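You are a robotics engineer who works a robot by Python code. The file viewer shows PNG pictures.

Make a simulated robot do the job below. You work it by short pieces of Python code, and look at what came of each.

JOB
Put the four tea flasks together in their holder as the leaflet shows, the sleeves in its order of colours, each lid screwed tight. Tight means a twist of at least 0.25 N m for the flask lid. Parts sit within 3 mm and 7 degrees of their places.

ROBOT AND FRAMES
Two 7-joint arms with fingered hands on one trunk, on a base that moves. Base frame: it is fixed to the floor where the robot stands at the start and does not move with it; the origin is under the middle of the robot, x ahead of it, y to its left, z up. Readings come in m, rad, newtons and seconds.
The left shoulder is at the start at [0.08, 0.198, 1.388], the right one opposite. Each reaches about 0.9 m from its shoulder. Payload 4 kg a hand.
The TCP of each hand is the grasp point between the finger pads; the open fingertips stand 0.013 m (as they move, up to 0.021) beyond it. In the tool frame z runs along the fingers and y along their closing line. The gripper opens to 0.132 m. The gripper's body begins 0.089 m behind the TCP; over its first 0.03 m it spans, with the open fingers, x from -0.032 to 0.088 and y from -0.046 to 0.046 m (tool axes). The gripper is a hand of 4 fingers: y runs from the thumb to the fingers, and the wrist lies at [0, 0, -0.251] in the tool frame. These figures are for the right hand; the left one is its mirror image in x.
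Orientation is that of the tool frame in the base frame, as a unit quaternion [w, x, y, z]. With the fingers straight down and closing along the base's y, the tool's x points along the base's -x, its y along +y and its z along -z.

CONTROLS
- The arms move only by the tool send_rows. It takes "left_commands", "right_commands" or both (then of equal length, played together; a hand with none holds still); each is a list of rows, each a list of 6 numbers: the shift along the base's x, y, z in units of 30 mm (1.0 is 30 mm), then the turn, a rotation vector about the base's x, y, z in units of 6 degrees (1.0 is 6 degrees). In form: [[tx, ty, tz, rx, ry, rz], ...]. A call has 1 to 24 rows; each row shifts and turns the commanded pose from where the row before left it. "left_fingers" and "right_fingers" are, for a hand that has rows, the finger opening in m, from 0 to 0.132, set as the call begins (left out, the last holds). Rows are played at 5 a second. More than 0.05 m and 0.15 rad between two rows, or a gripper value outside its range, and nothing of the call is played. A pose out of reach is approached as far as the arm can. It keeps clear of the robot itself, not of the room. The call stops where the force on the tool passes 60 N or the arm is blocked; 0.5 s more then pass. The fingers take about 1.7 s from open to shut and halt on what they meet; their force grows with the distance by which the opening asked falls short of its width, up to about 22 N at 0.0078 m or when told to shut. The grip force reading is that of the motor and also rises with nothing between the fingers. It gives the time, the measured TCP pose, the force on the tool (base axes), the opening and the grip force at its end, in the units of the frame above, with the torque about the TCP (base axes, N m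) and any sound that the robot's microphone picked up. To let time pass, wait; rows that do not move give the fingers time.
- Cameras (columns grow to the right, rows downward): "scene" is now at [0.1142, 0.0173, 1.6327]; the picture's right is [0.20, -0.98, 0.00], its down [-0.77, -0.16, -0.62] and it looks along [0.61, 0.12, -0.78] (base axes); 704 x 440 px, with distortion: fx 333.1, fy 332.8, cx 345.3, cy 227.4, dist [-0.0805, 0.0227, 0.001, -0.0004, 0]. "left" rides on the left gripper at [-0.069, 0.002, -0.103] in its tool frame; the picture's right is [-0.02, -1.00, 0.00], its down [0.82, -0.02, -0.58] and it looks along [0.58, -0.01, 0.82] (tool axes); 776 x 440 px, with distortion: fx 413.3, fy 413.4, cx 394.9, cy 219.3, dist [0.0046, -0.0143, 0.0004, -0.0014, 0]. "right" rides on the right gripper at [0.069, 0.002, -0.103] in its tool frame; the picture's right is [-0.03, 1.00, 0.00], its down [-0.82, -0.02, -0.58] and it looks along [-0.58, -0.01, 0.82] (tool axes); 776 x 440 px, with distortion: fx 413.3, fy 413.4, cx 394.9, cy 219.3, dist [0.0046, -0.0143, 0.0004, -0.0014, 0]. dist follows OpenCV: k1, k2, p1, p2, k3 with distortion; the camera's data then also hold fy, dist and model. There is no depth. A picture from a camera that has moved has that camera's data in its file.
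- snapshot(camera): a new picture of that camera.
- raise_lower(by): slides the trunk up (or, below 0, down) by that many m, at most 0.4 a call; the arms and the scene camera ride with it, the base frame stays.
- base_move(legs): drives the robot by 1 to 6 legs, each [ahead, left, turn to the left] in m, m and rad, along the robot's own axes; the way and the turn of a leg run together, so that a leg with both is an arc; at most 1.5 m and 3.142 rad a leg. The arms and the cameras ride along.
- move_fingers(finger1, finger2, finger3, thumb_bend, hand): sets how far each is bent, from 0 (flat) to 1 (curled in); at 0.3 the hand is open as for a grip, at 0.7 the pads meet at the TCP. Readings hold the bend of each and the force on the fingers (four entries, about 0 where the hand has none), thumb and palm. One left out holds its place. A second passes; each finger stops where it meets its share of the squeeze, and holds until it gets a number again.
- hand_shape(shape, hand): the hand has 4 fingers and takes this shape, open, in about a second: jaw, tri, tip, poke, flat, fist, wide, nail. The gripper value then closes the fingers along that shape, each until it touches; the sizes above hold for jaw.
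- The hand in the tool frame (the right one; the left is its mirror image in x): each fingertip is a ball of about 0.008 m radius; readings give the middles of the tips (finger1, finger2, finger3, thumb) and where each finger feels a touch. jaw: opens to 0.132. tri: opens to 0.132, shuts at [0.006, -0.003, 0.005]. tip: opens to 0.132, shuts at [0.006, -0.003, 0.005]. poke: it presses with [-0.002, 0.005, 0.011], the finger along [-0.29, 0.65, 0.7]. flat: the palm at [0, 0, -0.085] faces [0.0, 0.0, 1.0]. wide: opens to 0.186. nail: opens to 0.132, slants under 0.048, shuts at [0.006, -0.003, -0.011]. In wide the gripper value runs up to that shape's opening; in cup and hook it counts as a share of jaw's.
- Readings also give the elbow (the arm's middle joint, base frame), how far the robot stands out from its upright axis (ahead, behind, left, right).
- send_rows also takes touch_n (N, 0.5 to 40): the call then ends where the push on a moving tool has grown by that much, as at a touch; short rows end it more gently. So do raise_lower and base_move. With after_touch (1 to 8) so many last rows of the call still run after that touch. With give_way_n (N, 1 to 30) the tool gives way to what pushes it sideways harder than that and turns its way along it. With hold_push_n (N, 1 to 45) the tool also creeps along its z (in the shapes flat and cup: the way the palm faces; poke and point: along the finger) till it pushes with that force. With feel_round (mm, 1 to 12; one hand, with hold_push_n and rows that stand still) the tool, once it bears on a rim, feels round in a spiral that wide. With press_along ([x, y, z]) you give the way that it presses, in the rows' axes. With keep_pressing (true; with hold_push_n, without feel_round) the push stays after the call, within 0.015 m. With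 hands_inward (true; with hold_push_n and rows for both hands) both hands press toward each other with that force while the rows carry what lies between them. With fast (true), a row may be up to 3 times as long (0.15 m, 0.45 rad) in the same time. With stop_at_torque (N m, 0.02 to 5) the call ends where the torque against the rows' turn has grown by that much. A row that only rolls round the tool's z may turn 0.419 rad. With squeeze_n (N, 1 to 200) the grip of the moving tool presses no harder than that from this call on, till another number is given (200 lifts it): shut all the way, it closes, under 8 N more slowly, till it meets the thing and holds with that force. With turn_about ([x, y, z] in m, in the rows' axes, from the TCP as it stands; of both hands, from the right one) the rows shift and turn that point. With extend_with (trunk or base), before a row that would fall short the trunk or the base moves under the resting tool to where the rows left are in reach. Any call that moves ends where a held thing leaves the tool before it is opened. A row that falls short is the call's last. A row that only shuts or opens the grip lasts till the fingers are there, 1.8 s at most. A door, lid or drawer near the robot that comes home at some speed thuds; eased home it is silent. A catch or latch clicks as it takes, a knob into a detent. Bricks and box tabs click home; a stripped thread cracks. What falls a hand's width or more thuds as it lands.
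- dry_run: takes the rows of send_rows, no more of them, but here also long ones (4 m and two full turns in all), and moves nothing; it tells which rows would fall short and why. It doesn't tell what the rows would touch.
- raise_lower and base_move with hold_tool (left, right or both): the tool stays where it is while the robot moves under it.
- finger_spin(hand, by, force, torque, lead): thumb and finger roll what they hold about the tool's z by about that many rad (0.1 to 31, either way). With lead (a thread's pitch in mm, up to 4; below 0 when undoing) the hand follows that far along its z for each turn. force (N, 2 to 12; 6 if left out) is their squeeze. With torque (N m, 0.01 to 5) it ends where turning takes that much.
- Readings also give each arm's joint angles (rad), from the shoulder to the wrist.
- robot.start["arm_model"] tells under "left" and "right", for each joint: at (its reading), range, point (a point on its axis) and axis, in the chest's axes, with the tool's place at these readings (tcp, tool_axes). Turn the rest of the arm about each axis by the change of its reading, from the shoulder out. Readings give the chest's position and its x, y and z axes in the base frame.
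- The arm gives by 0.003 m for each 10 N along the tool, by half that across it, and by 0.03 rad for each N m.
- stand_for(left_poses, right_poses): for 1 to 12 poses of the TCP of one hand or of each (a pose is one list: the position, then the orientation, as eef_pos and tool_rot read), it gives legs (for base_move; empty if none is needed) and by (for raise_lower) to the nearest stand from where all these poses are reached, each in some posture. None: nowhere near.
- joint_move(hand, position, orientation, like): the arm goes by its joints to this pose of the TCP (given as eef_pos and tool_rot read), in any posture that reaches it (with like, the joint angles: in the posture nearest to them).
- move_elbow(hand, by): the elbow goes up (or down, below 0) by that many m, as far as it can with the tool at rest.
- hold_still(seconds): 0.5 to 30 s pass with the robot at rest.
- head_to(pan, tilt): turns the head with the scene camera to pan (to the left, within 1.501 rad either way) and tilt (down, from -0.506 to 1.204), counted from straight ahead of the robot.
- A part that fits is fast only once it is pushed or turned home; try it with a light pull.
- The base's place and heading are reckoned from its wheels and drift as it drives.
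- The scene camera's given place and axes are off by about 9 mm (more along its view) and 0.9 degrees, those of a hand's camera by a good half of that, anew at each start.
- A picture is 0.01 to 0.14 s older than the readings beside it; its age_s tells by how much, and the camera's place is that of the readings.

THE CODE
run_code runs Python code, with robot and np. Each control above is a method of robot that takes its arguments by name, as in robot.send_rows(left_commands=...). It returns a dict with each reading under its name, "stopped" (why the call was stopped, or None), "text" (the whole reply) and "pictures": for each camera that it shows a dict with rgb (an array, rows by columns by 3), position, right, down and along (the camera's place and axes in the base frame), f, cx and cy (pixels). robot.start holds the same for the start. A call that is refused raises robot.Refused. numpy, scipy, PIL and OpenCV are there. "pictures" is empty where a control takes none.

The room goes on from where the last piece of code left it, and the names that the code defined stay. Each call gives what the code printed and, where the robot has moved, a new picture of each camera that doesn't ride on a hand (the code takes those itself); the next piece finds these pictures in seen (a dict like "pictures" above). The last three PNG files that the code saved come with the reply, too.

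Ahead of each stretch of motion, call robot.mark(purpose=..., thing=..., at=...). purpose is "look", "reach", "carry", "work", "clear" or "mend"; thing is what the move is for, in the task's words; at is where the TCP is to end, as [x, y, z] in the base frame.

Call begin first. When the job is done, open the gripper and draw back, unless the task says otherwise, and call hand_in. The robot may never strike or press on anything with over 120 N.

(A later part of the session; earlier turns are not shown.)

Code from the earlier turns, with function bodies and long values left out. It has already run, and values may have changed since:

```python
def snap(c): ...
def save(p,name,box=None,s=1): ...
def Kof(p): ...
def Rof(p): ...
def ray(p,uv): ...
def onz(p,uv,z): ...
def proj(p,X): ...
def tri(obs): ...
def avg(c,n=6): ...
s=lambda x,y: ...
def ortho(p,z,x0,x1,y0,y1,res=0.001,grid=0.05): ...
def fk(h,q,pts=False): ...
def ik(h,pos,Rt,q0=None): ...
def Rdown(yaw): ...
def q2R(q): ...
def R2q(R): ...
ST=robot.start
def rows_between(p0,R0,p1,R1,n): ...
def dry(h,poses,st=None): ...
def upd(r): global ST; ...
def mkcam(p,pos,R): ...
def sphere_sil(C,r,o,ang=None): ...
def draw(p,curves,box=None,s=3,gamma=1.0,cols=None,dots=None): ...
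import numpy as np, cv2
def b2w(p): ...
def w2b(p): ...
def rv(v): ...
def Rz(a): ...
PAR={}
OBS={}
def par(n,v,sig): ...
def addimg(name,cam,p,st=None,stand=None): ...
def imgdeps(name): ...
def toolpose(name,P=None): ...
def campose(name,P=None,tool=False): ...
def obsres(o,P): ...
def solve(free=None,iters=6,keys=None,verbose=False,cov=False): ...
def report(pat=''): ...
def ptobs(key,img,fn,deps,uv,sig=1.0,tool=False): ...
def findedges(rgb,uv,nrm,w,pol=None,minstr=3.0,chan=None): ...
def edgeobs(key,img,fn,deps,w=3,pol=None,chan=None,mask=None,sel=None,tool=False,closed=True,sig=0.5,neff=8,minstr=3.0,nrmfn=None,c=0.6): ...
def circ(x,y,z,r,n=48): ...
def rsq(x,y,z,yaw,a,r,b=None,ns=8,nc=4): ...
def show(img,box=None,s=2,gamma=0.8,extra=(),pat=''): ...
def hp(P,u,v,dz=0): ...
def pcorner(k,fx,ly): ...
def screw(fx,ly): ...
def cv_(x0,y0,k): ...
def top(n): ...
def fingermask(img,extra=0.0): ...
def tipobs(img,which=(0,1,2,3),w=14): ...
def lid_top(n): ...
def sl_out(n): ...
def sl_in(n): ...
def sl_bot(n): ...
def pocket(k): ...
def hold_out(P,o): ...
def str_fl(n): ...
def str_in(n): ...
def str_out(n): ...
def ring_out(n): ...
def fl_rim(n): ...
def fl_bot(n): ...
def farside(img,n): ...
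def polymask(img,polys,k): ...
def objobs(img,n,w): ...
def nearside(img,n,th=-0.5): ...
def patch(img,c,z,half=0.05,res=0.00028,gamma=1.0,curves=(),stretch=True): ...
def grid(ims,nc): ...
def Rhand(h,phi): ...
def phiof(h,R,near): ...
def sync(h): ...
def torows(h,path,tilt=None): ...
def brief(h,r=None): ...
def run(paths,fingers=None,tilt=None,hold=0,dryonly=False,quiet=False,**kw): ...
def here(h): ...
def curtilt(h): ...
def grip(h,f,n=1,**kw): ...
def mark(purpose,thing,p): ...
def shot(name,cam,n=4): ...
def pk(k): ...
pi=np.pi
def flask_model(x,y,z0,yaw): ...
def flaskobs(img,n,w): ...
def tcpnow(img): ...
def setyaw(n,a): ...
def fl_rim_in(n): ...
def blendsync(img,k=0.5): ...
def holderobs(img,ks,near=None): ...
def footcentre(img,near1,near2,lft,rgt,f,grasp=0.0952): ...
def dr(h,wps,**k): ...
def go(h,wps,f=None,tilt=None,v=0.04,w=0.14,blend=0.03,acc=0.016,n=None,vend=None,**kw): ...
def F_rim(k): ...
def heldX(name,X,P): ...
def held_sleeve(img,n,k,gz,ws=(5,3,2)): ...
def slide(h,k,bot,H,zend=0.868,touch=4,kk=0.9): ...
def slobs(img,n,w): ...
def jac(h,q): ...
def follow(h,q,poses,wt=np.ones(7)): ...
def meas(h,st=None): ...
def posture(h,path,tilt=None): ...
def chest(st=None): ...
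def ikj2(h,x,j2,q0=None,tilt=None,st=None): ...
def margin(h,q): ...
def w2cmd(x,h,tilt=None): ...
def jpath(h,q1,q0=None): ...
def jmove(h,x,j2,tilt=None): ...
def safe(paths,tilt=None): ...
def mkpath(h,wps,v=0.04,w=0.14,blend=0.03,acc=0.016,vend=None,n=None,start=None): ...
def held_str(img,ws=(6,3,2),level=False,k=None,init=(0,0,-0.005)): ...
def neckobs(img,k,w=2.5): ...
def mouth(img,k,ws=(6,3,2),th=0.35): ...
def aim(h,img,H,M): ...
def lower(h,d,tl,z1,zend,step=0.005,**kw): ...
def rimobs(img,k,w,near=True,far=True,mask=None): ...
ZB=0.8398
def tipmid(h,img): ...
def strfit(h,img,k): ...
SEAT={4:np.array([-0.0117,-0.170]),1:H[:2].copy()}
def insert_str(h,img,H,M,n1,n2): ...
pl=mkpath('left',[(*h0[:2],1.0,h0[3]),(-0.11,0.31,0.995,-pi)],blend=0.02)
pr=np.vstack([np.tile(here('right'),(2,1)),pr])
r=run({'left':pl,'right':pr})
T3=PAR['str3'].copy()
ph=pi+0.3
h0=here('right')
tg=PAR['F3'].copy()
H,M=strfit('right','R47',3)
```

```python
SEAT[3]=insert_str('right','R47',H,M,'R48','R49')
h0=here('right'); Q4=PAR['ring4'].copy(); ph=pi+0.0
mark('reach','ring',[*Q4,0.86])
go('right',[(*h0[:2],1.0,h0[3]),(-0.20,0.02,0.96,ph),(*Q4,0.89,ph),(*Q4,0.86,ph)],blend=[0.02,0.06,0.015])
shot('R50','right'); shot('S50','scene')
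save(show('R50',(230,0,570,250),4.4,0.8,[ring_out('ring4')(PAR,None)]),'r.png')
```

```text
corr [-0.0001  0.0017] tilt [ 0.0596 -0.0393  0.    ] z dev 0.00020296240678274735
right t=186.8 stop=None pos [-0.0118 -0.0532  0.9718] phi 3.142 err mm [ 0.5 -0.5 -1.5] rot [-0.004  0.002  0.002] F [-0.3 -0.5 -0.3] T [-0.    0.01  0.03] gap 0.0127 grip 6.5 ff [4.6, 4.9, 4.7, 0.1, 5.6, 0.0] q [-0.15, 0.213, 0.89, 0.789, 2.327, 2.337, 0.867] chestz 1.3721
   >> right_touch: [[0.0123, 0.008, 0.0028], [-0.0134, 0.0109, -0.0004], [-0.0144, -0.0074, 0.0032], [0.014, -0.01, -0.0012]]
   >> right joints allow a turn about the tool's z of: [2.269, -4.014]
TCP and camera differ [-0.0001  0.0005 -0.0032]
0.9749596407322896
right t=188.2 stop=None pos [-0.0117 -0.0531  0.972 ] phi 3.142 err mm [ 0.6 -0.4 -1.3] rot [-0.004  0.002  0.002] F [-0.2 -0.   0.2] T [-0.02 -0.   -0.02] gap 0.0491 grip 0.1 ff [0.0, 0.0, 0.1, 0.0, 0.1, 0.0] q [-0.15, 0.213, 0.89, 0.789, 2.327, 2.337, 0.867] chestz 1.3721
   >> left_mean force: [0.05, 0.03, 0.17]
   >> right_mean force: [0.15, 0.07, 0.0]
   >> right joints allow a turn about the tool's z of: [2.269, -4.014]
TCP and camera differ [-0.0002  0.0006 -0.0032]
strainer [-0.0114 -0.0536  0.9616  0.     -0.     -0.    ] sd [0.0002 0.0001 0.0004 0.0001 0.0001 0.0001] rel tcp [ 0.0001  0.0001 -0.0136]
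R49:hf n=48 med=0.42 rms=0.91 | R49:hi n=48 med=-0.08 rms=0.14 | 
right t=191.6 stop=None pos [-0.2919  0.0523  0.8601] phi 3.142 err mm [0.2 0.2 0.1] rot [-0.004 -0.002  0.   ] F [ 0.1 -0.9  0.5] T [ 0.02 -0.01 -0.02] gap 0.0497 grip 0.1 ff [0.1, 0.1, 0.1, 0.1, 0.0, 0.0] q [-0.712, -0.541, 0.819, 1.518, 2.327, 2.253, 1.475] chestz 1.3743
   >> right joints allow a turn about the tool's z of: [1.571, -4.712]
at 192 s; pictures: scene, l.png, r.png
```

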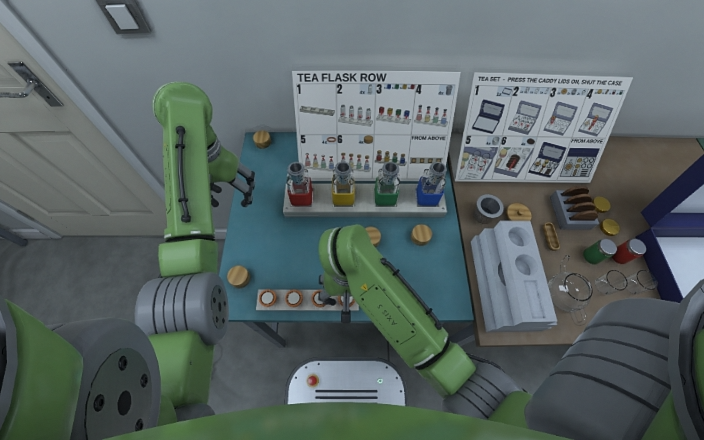

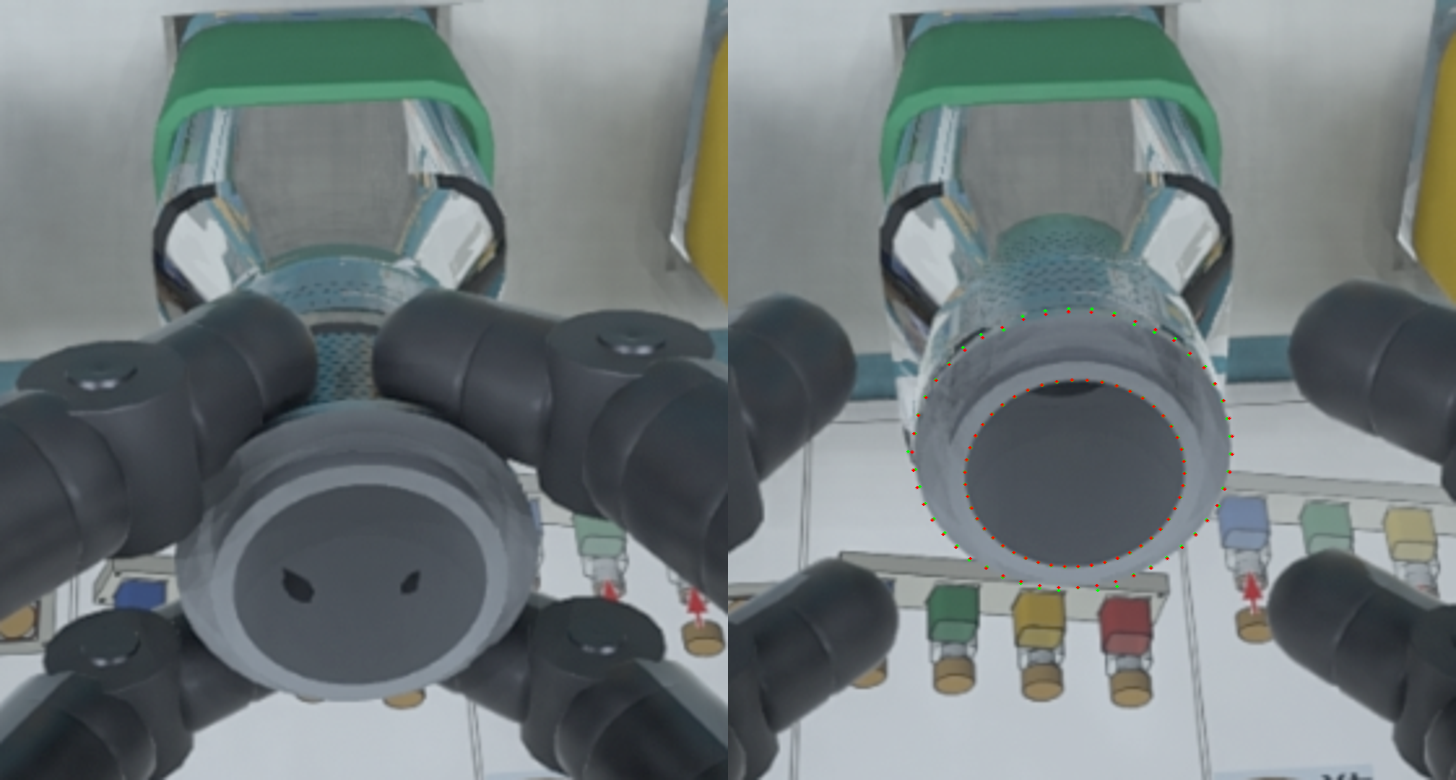

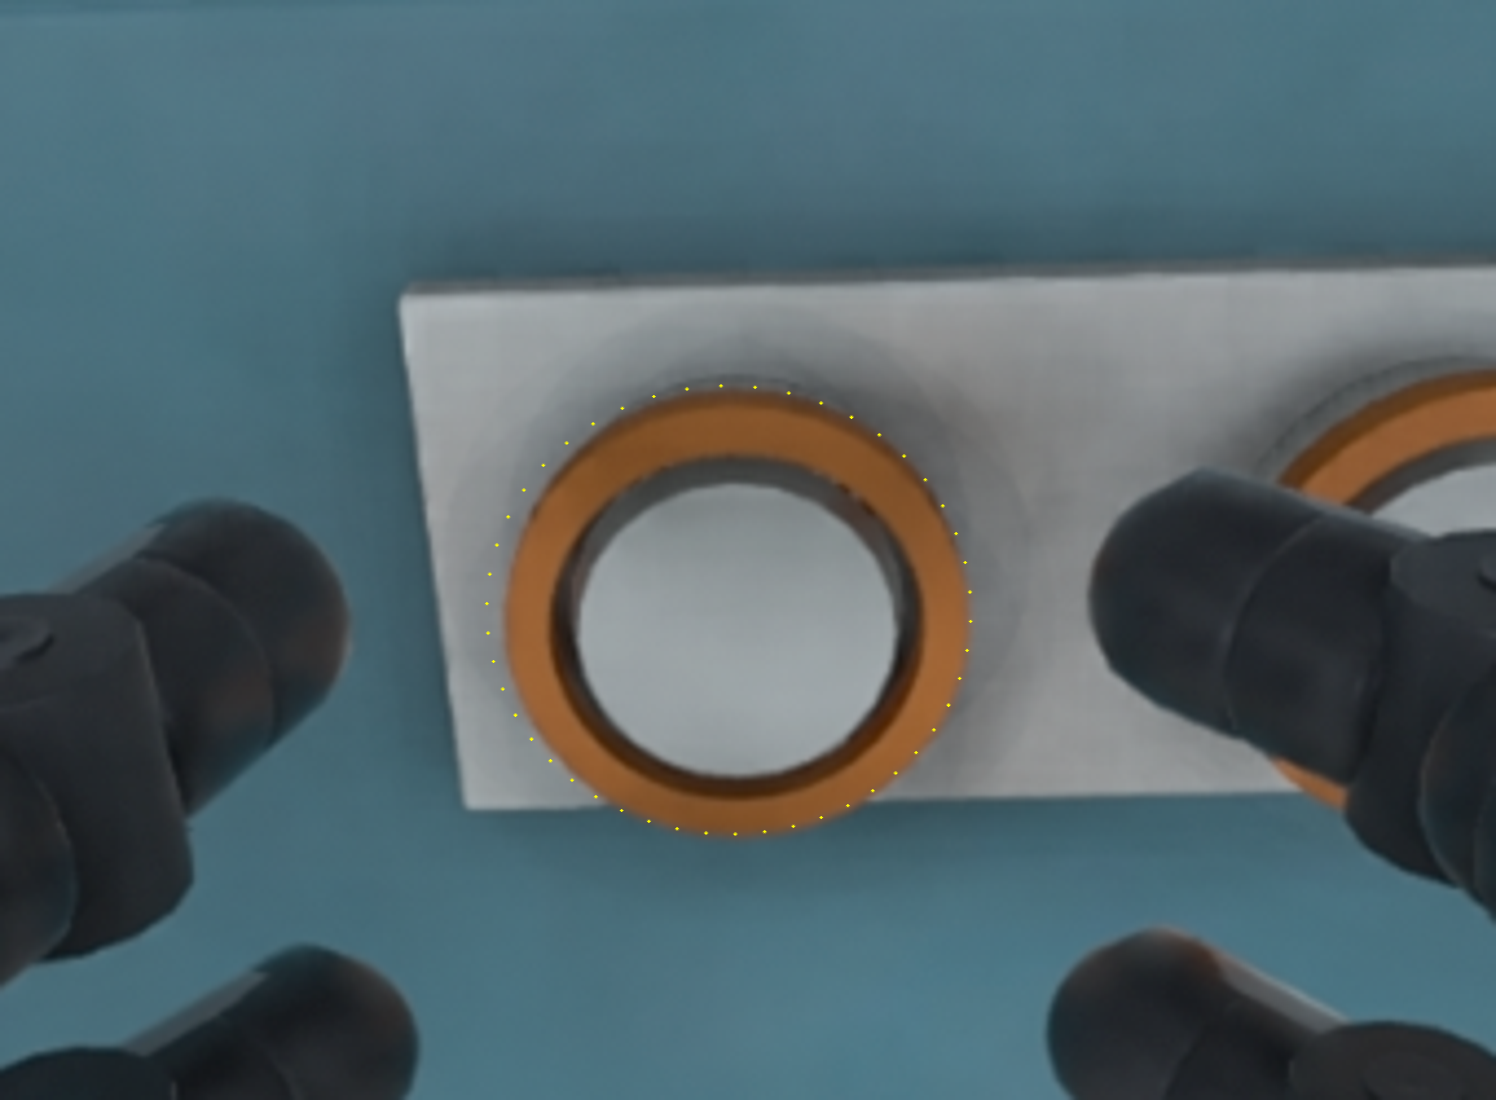

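```python
for k in [k for k in OBS if ':ring' in k and k[0] in 'LR']: OBS.pop(k)
for k in OBS:
    if ':ring' in k: OBS[k]['sig']*=3
par('rg',[0.8205,0.0208,0.0167,0.004],np.array([.004,.002,.002,.003]))
OR=[1,0,-1]
def ringcurves(img,c,top,bot,inn,deps,w,mask=None,key='r'):
    o=campose(img)['position']; u=o[:2]-c; u/=np.linalg.norm(u); cs=lambda X:((X[:,:2]-c)@u)/np.linalg.norm(X[:,:2]-c,axis=1)
    edgeobs(key+'t',img,top,deps,w,pol=-1,chan=OR,sel=lambda X,uv,n:cs(X)<-0.15,mask=mask)
    edgeobs(key+'b',img,bot,deps,w,pol=-1,chan=OR,sel=lambda X,uv,n:cs(X)>0.3,mask=mask)
    edgeobs(key+'i',img,inn,deps,w,pol=1,chan=OR,sel=lambda X,uv,n:cs(X)>0.2,mask=mask)
    edgeobs(key+'j',img,inn,deps,w,pol=1,chan=[1,0.3,0],sel=lambda X,uv,n:cs(X)<-0.3,mask=mask,minstr=2)
def ringobs(img,n,w):
    ringcurves(img,PAR[n],lambda P,o:circ(*P[n],P['rg'][0],P['rg'][1]),lambda P,o:circ(*P[n],P['rg'][0]-P['rg'][3],P['rg'][1]),lambda P,o:circ(*P[n],P['rg'][0],P['rg'][2]),[n,'rg'],w,key=n)
for w in (4,3,2):
    for img,n in [('R50','ring4'),('R50','ring3'),('L14','ring4'),('L14','ring3'),('L1','ring1'),('L2','ring1'),('R45','ring1')]: ringobs(img,n,w)
    sd=solve(free=['rg','ring1','ring2','ring3','ring4','n_R50','n_R45'],iters=4)
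print(PAR['rg'],sd['rg'],[PAR['ring%d'%k] for k in (1,2,3,4)],PAR['n_R50']); report('R50');report('L14:ring')
save(np.hstack([show('R50',(320,60,480,220),5,0.8),show('L14',(20,0,180,160),5,0.8,pat='ring')]),'r.png')
# collar of the strainer
par('col',[0.016,0.001],np.array([.002,.002]))
for w in (3,2):
    for img,n in [('R45','str3'),('L40','str2'),('R28','str4'),('L24','str2')]:
        edgeobs(n+'c',img,(lambda n:lambda P,o:circ(*P[n],P['strdim'][0],P['col'][0]))(n),[n,'col'],w,pol=-1,sel=nearside(img,n,-0.5))
    solve(free=['col'],iters=3)
print(PAR['col'])
```

```text
[0.8205 0.0203 0.0164 0.0047] [0.0001 0.0001 0.     0.0002] [array([-0.2917,  0.2441]), array([-0.2918,  0.1802]), array([-0.292 ,  0.1163]), array([-0.2921,  0.0524])] [-0.0001 -0.0004 -0.0002  0.0001  0.0002 -0.0003]
R50:ring4t n=22 med=-0.18 rms=0.22 | R50:ring4b n=19 med=0.03 rms=0.35 | R50:ring4i n=21 med=-0.12 rms=0.16 | R50:ring4j n=19 med=-0.09 rms=0.12 | R50:ring3t n=5 med=-0.01 rms=0.10 | R50:ring3b n=11 med=-0.17 rms=0.44 | R50:ring3i n=9 med=-0.08 rms=0.12 | R50:ring3j n=3 med=-0.14 rms=0.21 | 
L14:ring4t n=22 med=-0.25 rms=0.27 | L14:ring4b n=20 med=-0.05 rms=0.48 | L14:ring4i n=21 med=0.17 rms=0.21 | L14:ring4j n=20 med=0.03 rms=0.11 | L14:ring3t n=20 med=0.01 rms=0.12 | L14:ring3b n=13 med=-0.10 rms=0.42 | L14:ring3i n=18 med=-0.04 rms=0.20 | L14:ring3j n=19 med=0.13 rms=0.14 | 
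[0.0163 0.001 ]
at 192 s; pictures: r.png
```

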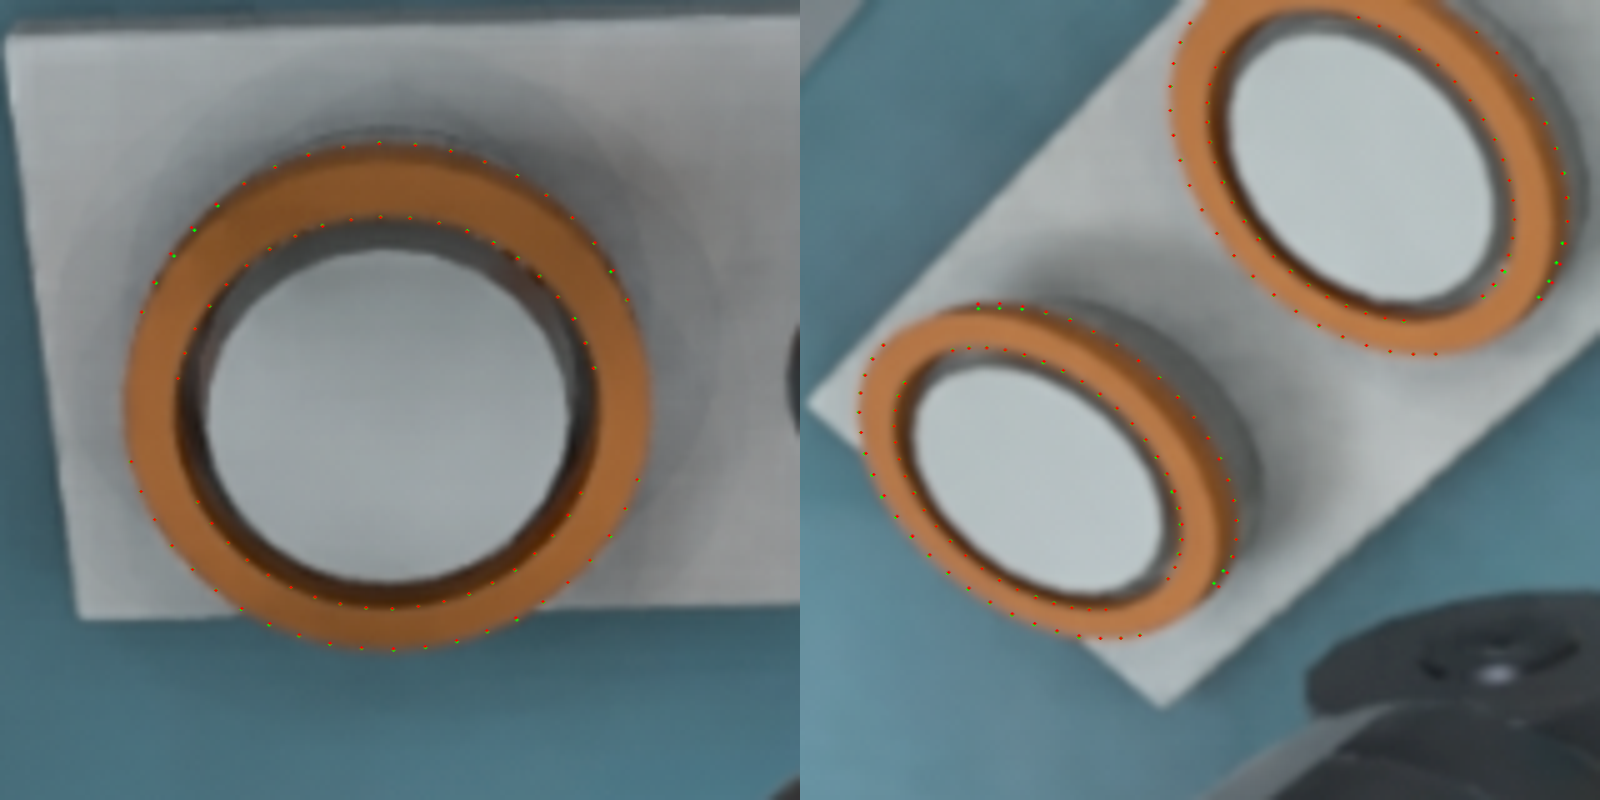

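```python
def crop(img,box,s,g=0.7,rot=0):
    im=draw(campose(img),[],box,s,g); return np.ascontiguousarray(np.rot90(im,rot))
save(grid([crop('L28',(430,370,550,440),6),crop('R25',(680,0,776,120),5),crop('L25',(700,40,776,160),5),crop('R36',(280,330,380,400),7)],2),'r.png')
save(grid([crop('L23',(540,0,660,150),6,1,1),crop('L30',(640,0,776,270),3.3,1,1),crop('L16',(230,240,560,340),2.8,1,2),crop('R3',(280,310,510,410),4,1,2)],2),'l.png')
```

```text
at 192 s; pictures: r.png, l.png
```

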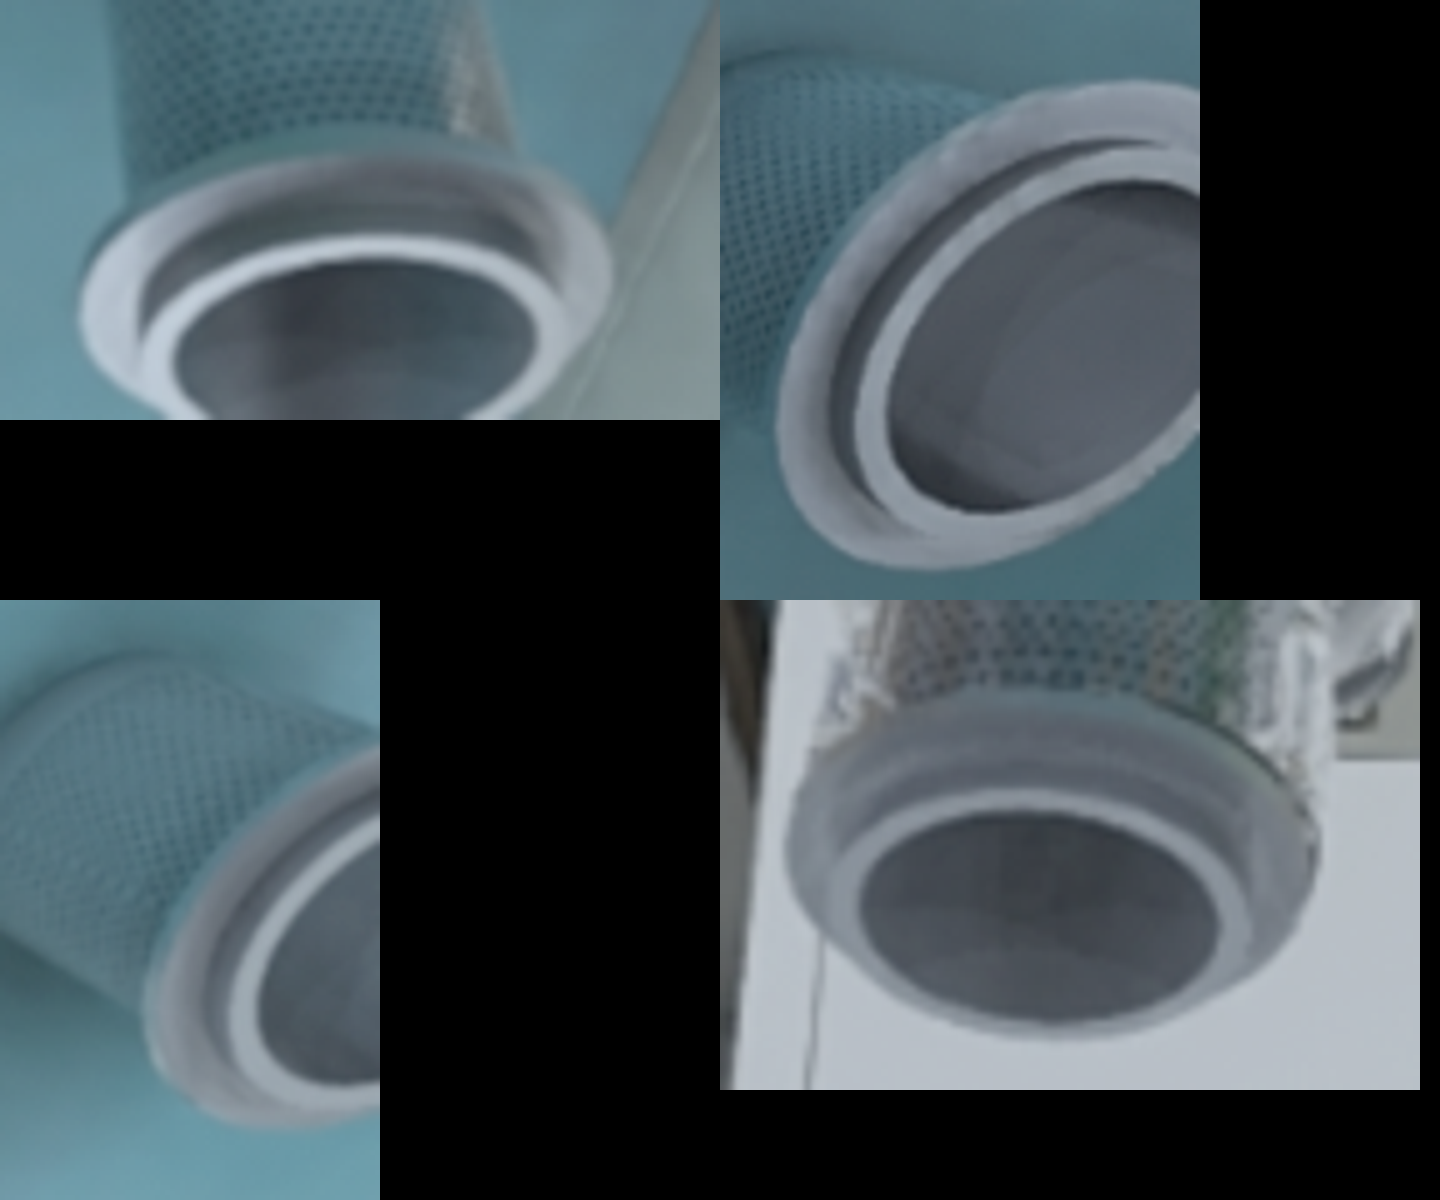

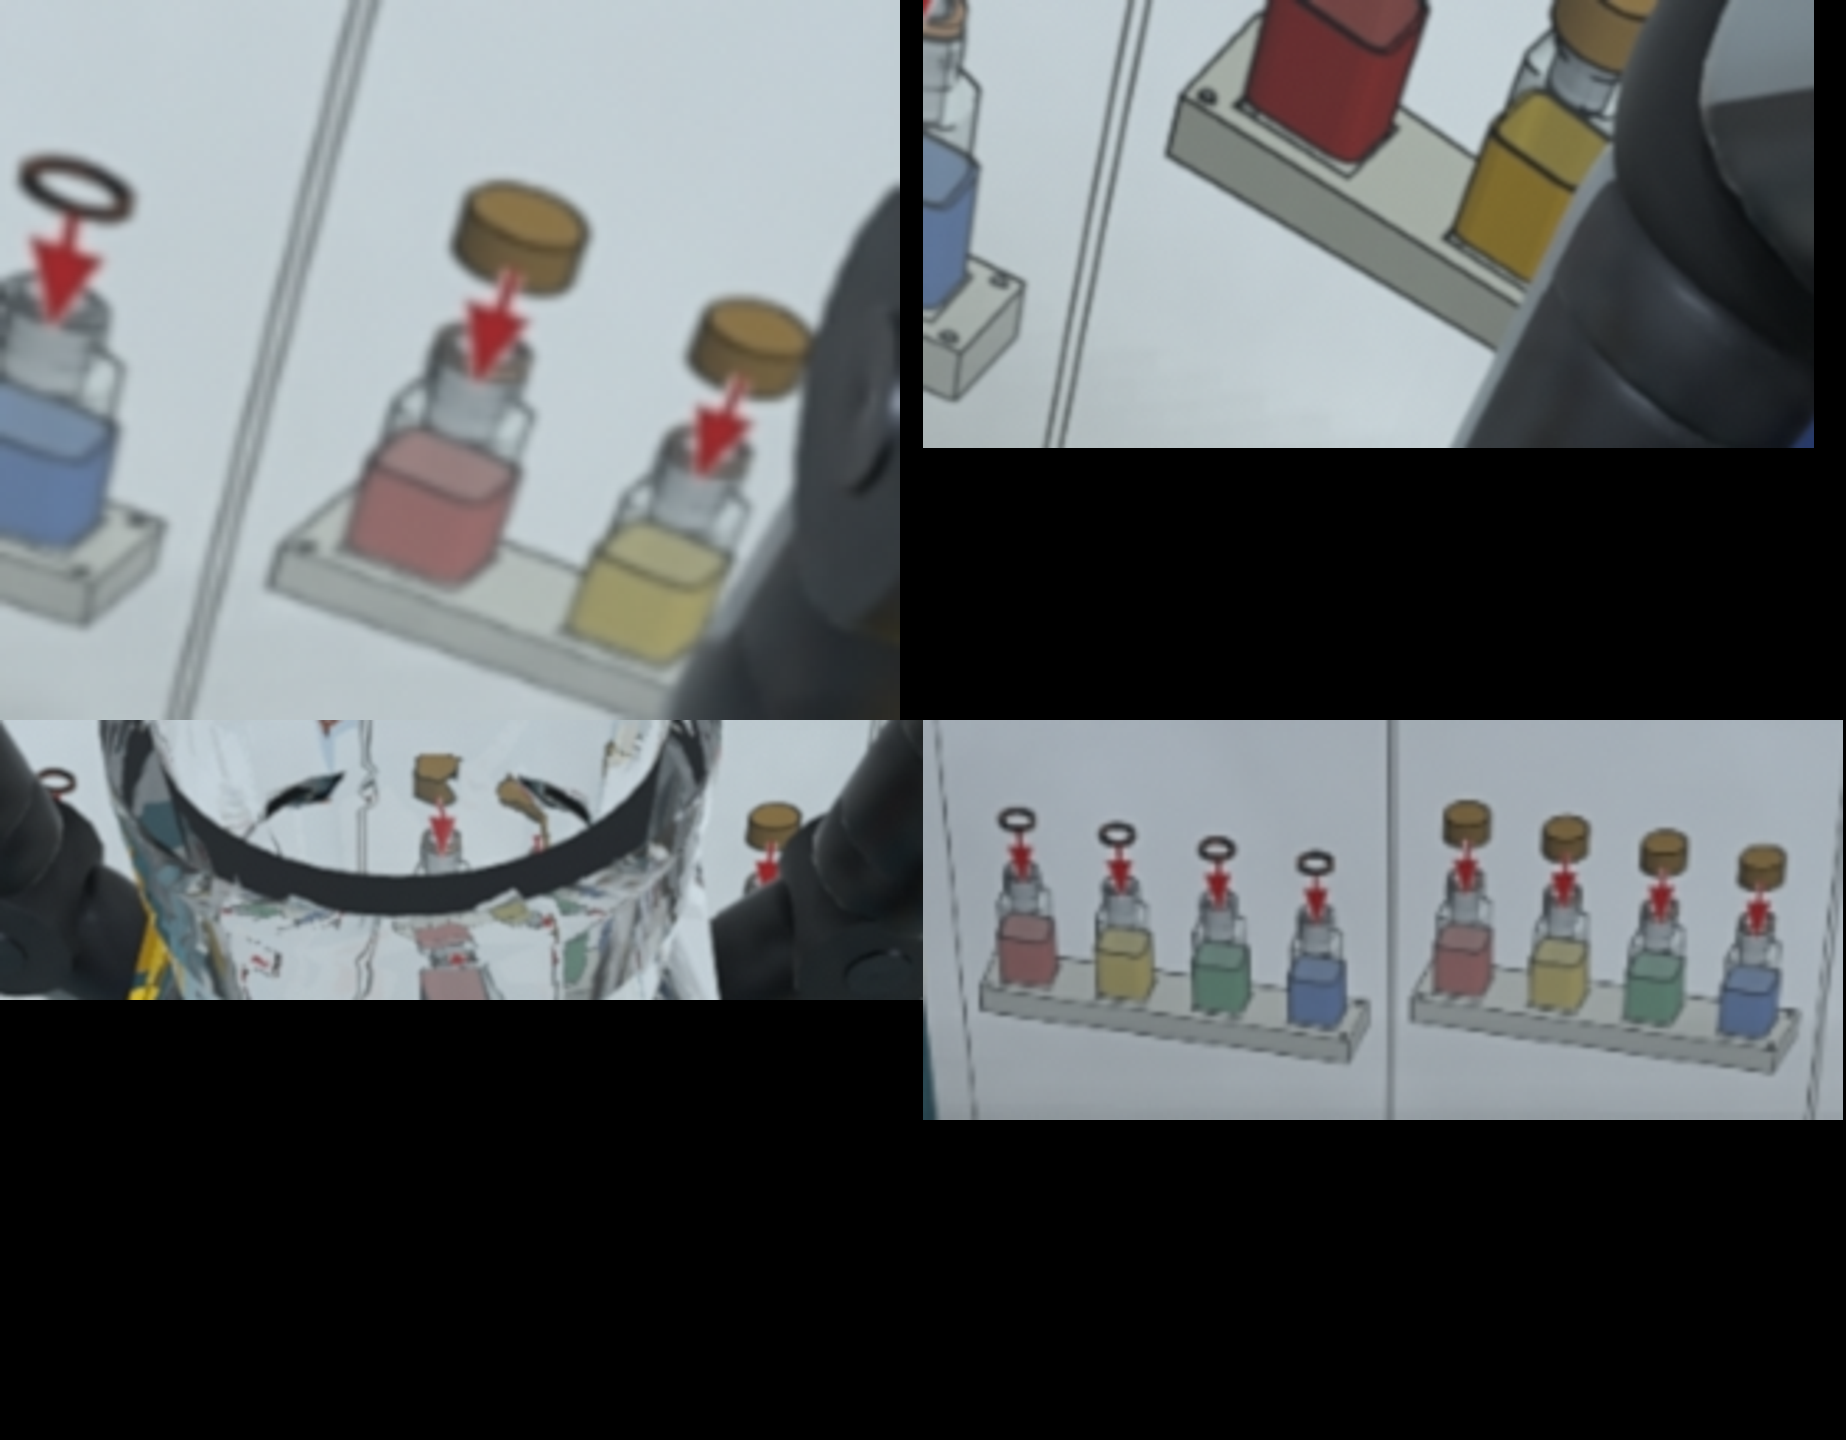

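```python
import inspect
print(PAR['ring4'],PAR['rg'],PAR['strdim'])
print(here('right'),curtilt('right'),meas('right')[0])
print(toolpose('R50'))
print({k:v for k,v in ST.items() if k.startswith('right')})
save(show('R50',None,2,0.8,pat='ring4'),'a.png')
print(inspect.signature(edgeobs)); print(OR)
```

```text
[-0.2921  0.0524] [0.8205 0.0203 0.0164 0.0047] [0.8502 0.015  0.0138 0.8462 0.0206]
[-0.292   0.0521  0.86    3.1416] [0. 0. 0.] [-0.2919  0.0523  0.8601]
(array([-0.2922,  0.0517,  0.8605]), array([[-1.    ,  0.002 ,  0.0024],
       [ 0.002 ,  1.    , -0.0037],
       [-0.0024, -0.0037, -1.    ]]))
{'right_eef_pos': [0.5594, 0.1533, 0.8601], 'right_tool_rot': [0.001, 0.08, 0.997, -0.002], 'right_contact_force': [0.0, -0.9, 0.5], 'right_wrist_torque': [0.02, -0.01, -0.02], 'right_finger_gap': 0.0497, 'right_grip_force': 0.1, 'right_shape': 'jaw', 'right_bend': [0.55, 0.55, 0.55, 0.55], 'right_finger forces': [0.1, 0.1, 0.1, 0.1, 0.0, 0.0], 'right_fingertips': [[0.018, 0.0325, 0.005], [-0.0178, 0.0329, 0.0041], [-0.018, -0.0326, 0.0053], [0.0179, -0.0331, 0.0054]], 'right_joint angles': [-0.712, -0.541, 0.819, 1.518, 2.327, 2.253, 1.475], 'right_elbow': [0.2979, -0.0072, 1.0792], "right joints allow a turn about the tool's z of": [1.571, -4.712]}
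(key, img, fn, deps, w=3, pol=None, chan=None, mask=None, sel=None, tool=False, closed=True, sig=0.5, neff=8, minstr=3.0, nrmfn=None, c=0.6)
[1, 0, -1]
at 192 s; pictures: a.png
```

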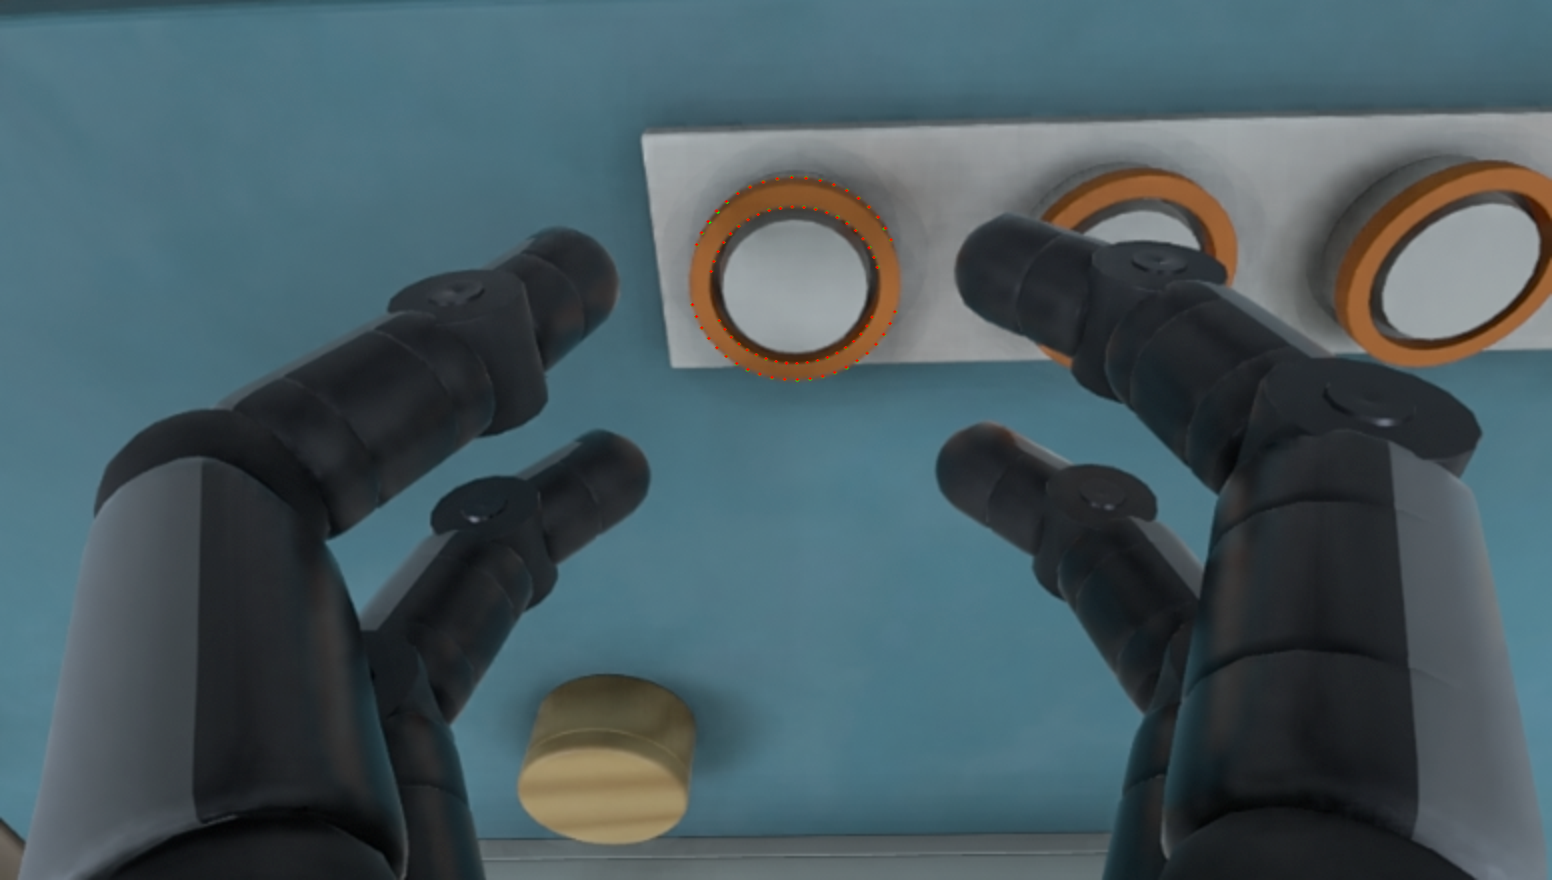

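```python
blendsync('R50',0.6)
x,y=PAR['ring4']
mark('reach','ring for flask 4',(x,y,0.8235))
r=go('right',[(x,y,0.8235,pi)],f=0.042,v=0.015)
shot('R51','right'); print(toolpose('R51')[0], ST['right_fingertips'])
save(show('R51',(250,80,550,330),4,0.8),'a.png')
```

```text
tcp [-0.2922  0.0517  0.8605] dev mm [-0.1 -0.4  0.5]
right t=192.7 stop=None pos [-0.2928  0.0524  0.825 ] phi 3.146 err mm [-0.8  0.   1.5] rot [-0.002  0.002  0.004] F [ 0.6  0.2 -0.3] T [ 0.02  0.01 -0.01] gap 0.0424 grip 0.0 ff [0.0, 0.0, 0.1, 0.0, 0.0, 0.0] q [-0.714, -0.489, 0.712, 1.499, 2.4, 2.136, 1.539] chestz 1.3691
   >> right joints allow a turn about the tool's z of: [1.571, -4.712]
[-0.2931  0.0529  0.8243] [[0.018, 0.0283, 0.0049], [-0.0178, 0.0288, 0.0046], [-0.0179, -0.0279, 0.0045], [0.0176, -0.0292, 0.0049]]
at 193 s; pictures: scene, a.png
```

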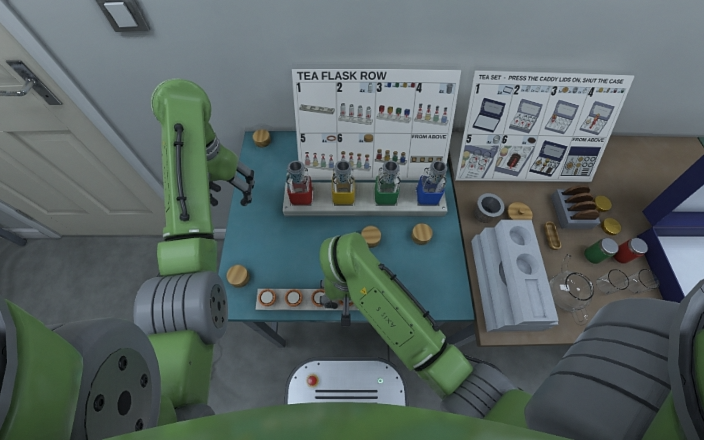

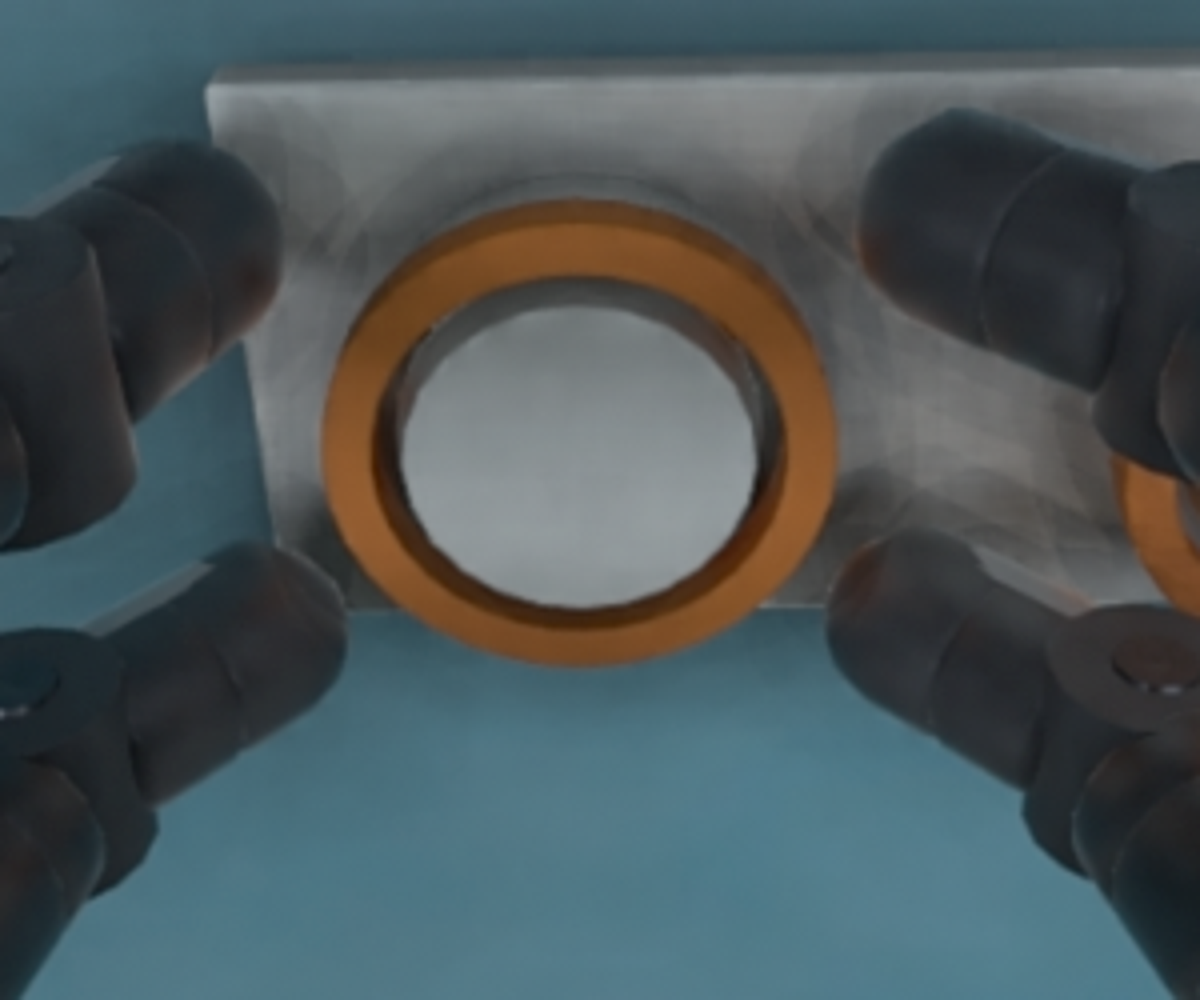

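```python
for w in (4,2): ringobs('R51','ring4',w); solve(free=['ring4','rg']+[k for k in PAR if k.endswith('R51')])
report('R51'); print(PAR['ring4'],PAR['rg'],toolpose('R51')[0], meas('right')[0])
t=toolpose('R51')[0]; h0=here('right')
d=np.r_[PAR['ring4'],0.8233]-t; print(d)
r=run({'right':np.array([np.r_[h0[:3]+d*0.9,pi]]*2)},{'right':0.024},squeeze_n=5)
brief('right')
shot('R52','right'); print(toolpose('R52')[0], ST['right_fingertips'])
save(show('R52',(250,80,550,330),4,0.8),'a.png')
```

```text
R51:ring4t n=22 med=-0.16 rms=0.19 | R51:ring4b n=19 med=-0.09 rms=0.64 | R51:ring4i n=21 med=-0.05 rms=0.18 | R51:ring4j n=19 med=-0.02 rms=0.06 | 
[-0.2921  0.0524] [0.8205 0.0203 0.0164 0.0047] [-0.2927  0.0525  0.824 ] [-0.2928  0.0524  0.825 ]
[ 0.0007 -0.0001 -0.0007]
right t=194.2 stop=None pos [-0.2923  0.0525  0.8229] phi 3.146 err mm [-0.9  0.2 -0. ] rot [-0.002 -0.     0.004] F [-0.3  0.5 -0.6] T [0.02 0.01 0.  ] gap 0.025 grip 3.6 ff [2.3, 1.2, 1.9, 0.0, 1.3, 0.0] q [-0.709, -0.489, 0.71, 1.499, 2.402, 2.133, 1.536] chestz 1.3691
   >> right_touch: [[0.0135, 0.013, 0.005], [-0.0139, 0.0132, 0.005], [-0.0136, -0.0151, 0.0054], [0.0143, -0.015, 0.0041]]
   >> right joints allow a turn about the tool's z of: [1.571, -4.712]
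right t=194.2 stop=None pos [-0.2923  0.0525  0.8229] phi 3.146 err mm [-0.9  0.2 -0. ] rot [-0.002 -0.     0.004] F [-0.3  0.5 -0.6] T [0.02 0.01 0.  ] gap 0.025 grip 3.6 ff [2.3, 1.2, 1.9, 0.0, 1.3, 0.0] q [-0.709, -0.489, 0.71, 1.499, 2.402, 2.133, 1.536] chestz 1.3691
   >> right_touch: [[0.0135, 0.013, 0.005], [-0.0139, 0.0132, 0.005], [-0.0136, -0.0151, 0.0054], [0.0143, -0.015, 0.0041]]
   >> right joints allow a turn about the tool's z of: [1.571, -4.712]
[-0.2926  0.0528  0.8232] [[0.0184, 0.0182, 0.0037], [-0.0177, 0.0169, 0.0043], [-0.0181, -0.0199, 0.0043], [0.0191, -0.0193, 0.004]]
at 194 s; pictures: scene, a.png
```

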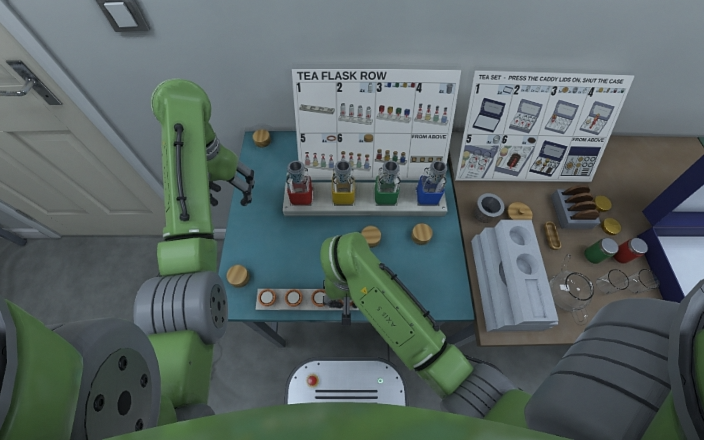

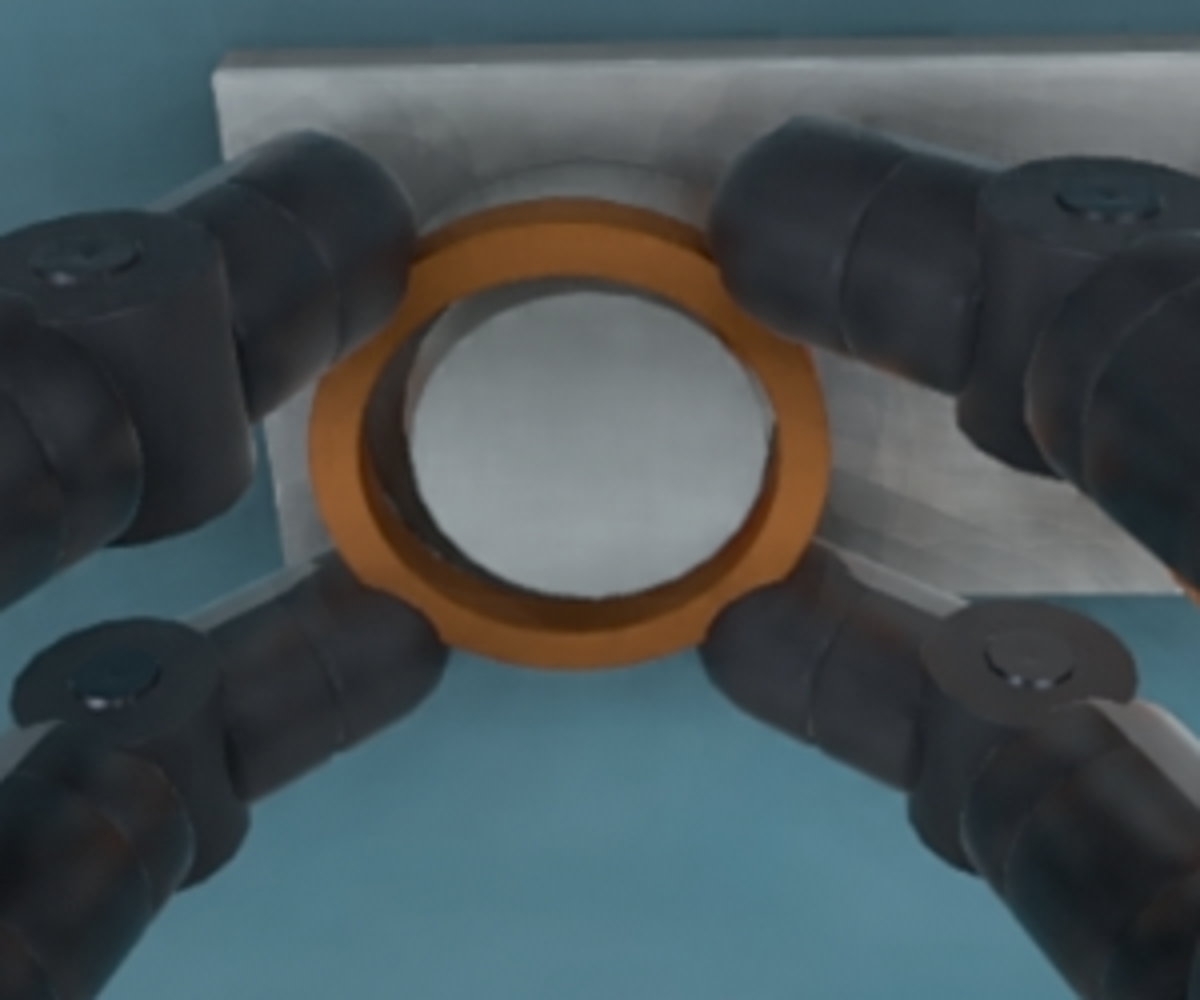

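```python
def held_ring(img,ws=(6,3,2),init=(0,0,-0.0027),level=False,show_=True):
    t,R=toolpose(img); nm='HR_'+img
    par(nm,[t[0]+init[0],t[1]+init[1],t[2]+init[2],0,0,0],np.array([.003,.003,.003,1e-4]+[1e-4 if level else .08]*2))
    for w in ws:
        ringcurves(img,PAR[nm][:2].copy(),lambda P,o:heldX(nm,circ(0,0,0,P['rg'][1]),P),lambda P,o:heldX(nm,circ(0,0,-P['rg'][3],P['rg'][1]),P),lambda P,o:heldX(nm,circ(0,0,0,P['rg'][2]),P),[nm],w,key='hr')
        sd=solve(free=[nm],iters=4)
    H=PAR[nm]; print('ring',H,'sd',sd[nm],'rel tcp',H[:3]-t); report(img+':hr'); return H
H=held_ring('R52')
save(show('R52',(250,80,550,330),4,0.8,pat='hr'),'a.png')
x,y=here('right')[:2]; sx,sy=SEAT[4]
W_=[(x,y,0.86,pi),(sx-0.07,sy+0.05,0.995,pi),(sx,sy,0.995,pi),(sx,sy,0.980,pi)]
dr('right',W_)
print(posture('right',mkpath('right',W_))[1])
```

```text
ring [-0.2927  0.0519  0.8212  0.      0.0142  0.0013] sd [0.0004 0.0001 0.0007 0.0001 0.0132 0.0119] rel tcp [-0.0001 -0.0009 -0.0019]
R52:hrt n=6 med=-0.11 rms=0.13 | R52:hrb n=7 med=-0.07 rms=0.11 | R52:hri n=9 med=0.08 rms=0.10 | R52:hrj n=8 med=0.08 rms=0.12 | 
0.003991876575971366
at 194 s; pictures: scene, a.png
```

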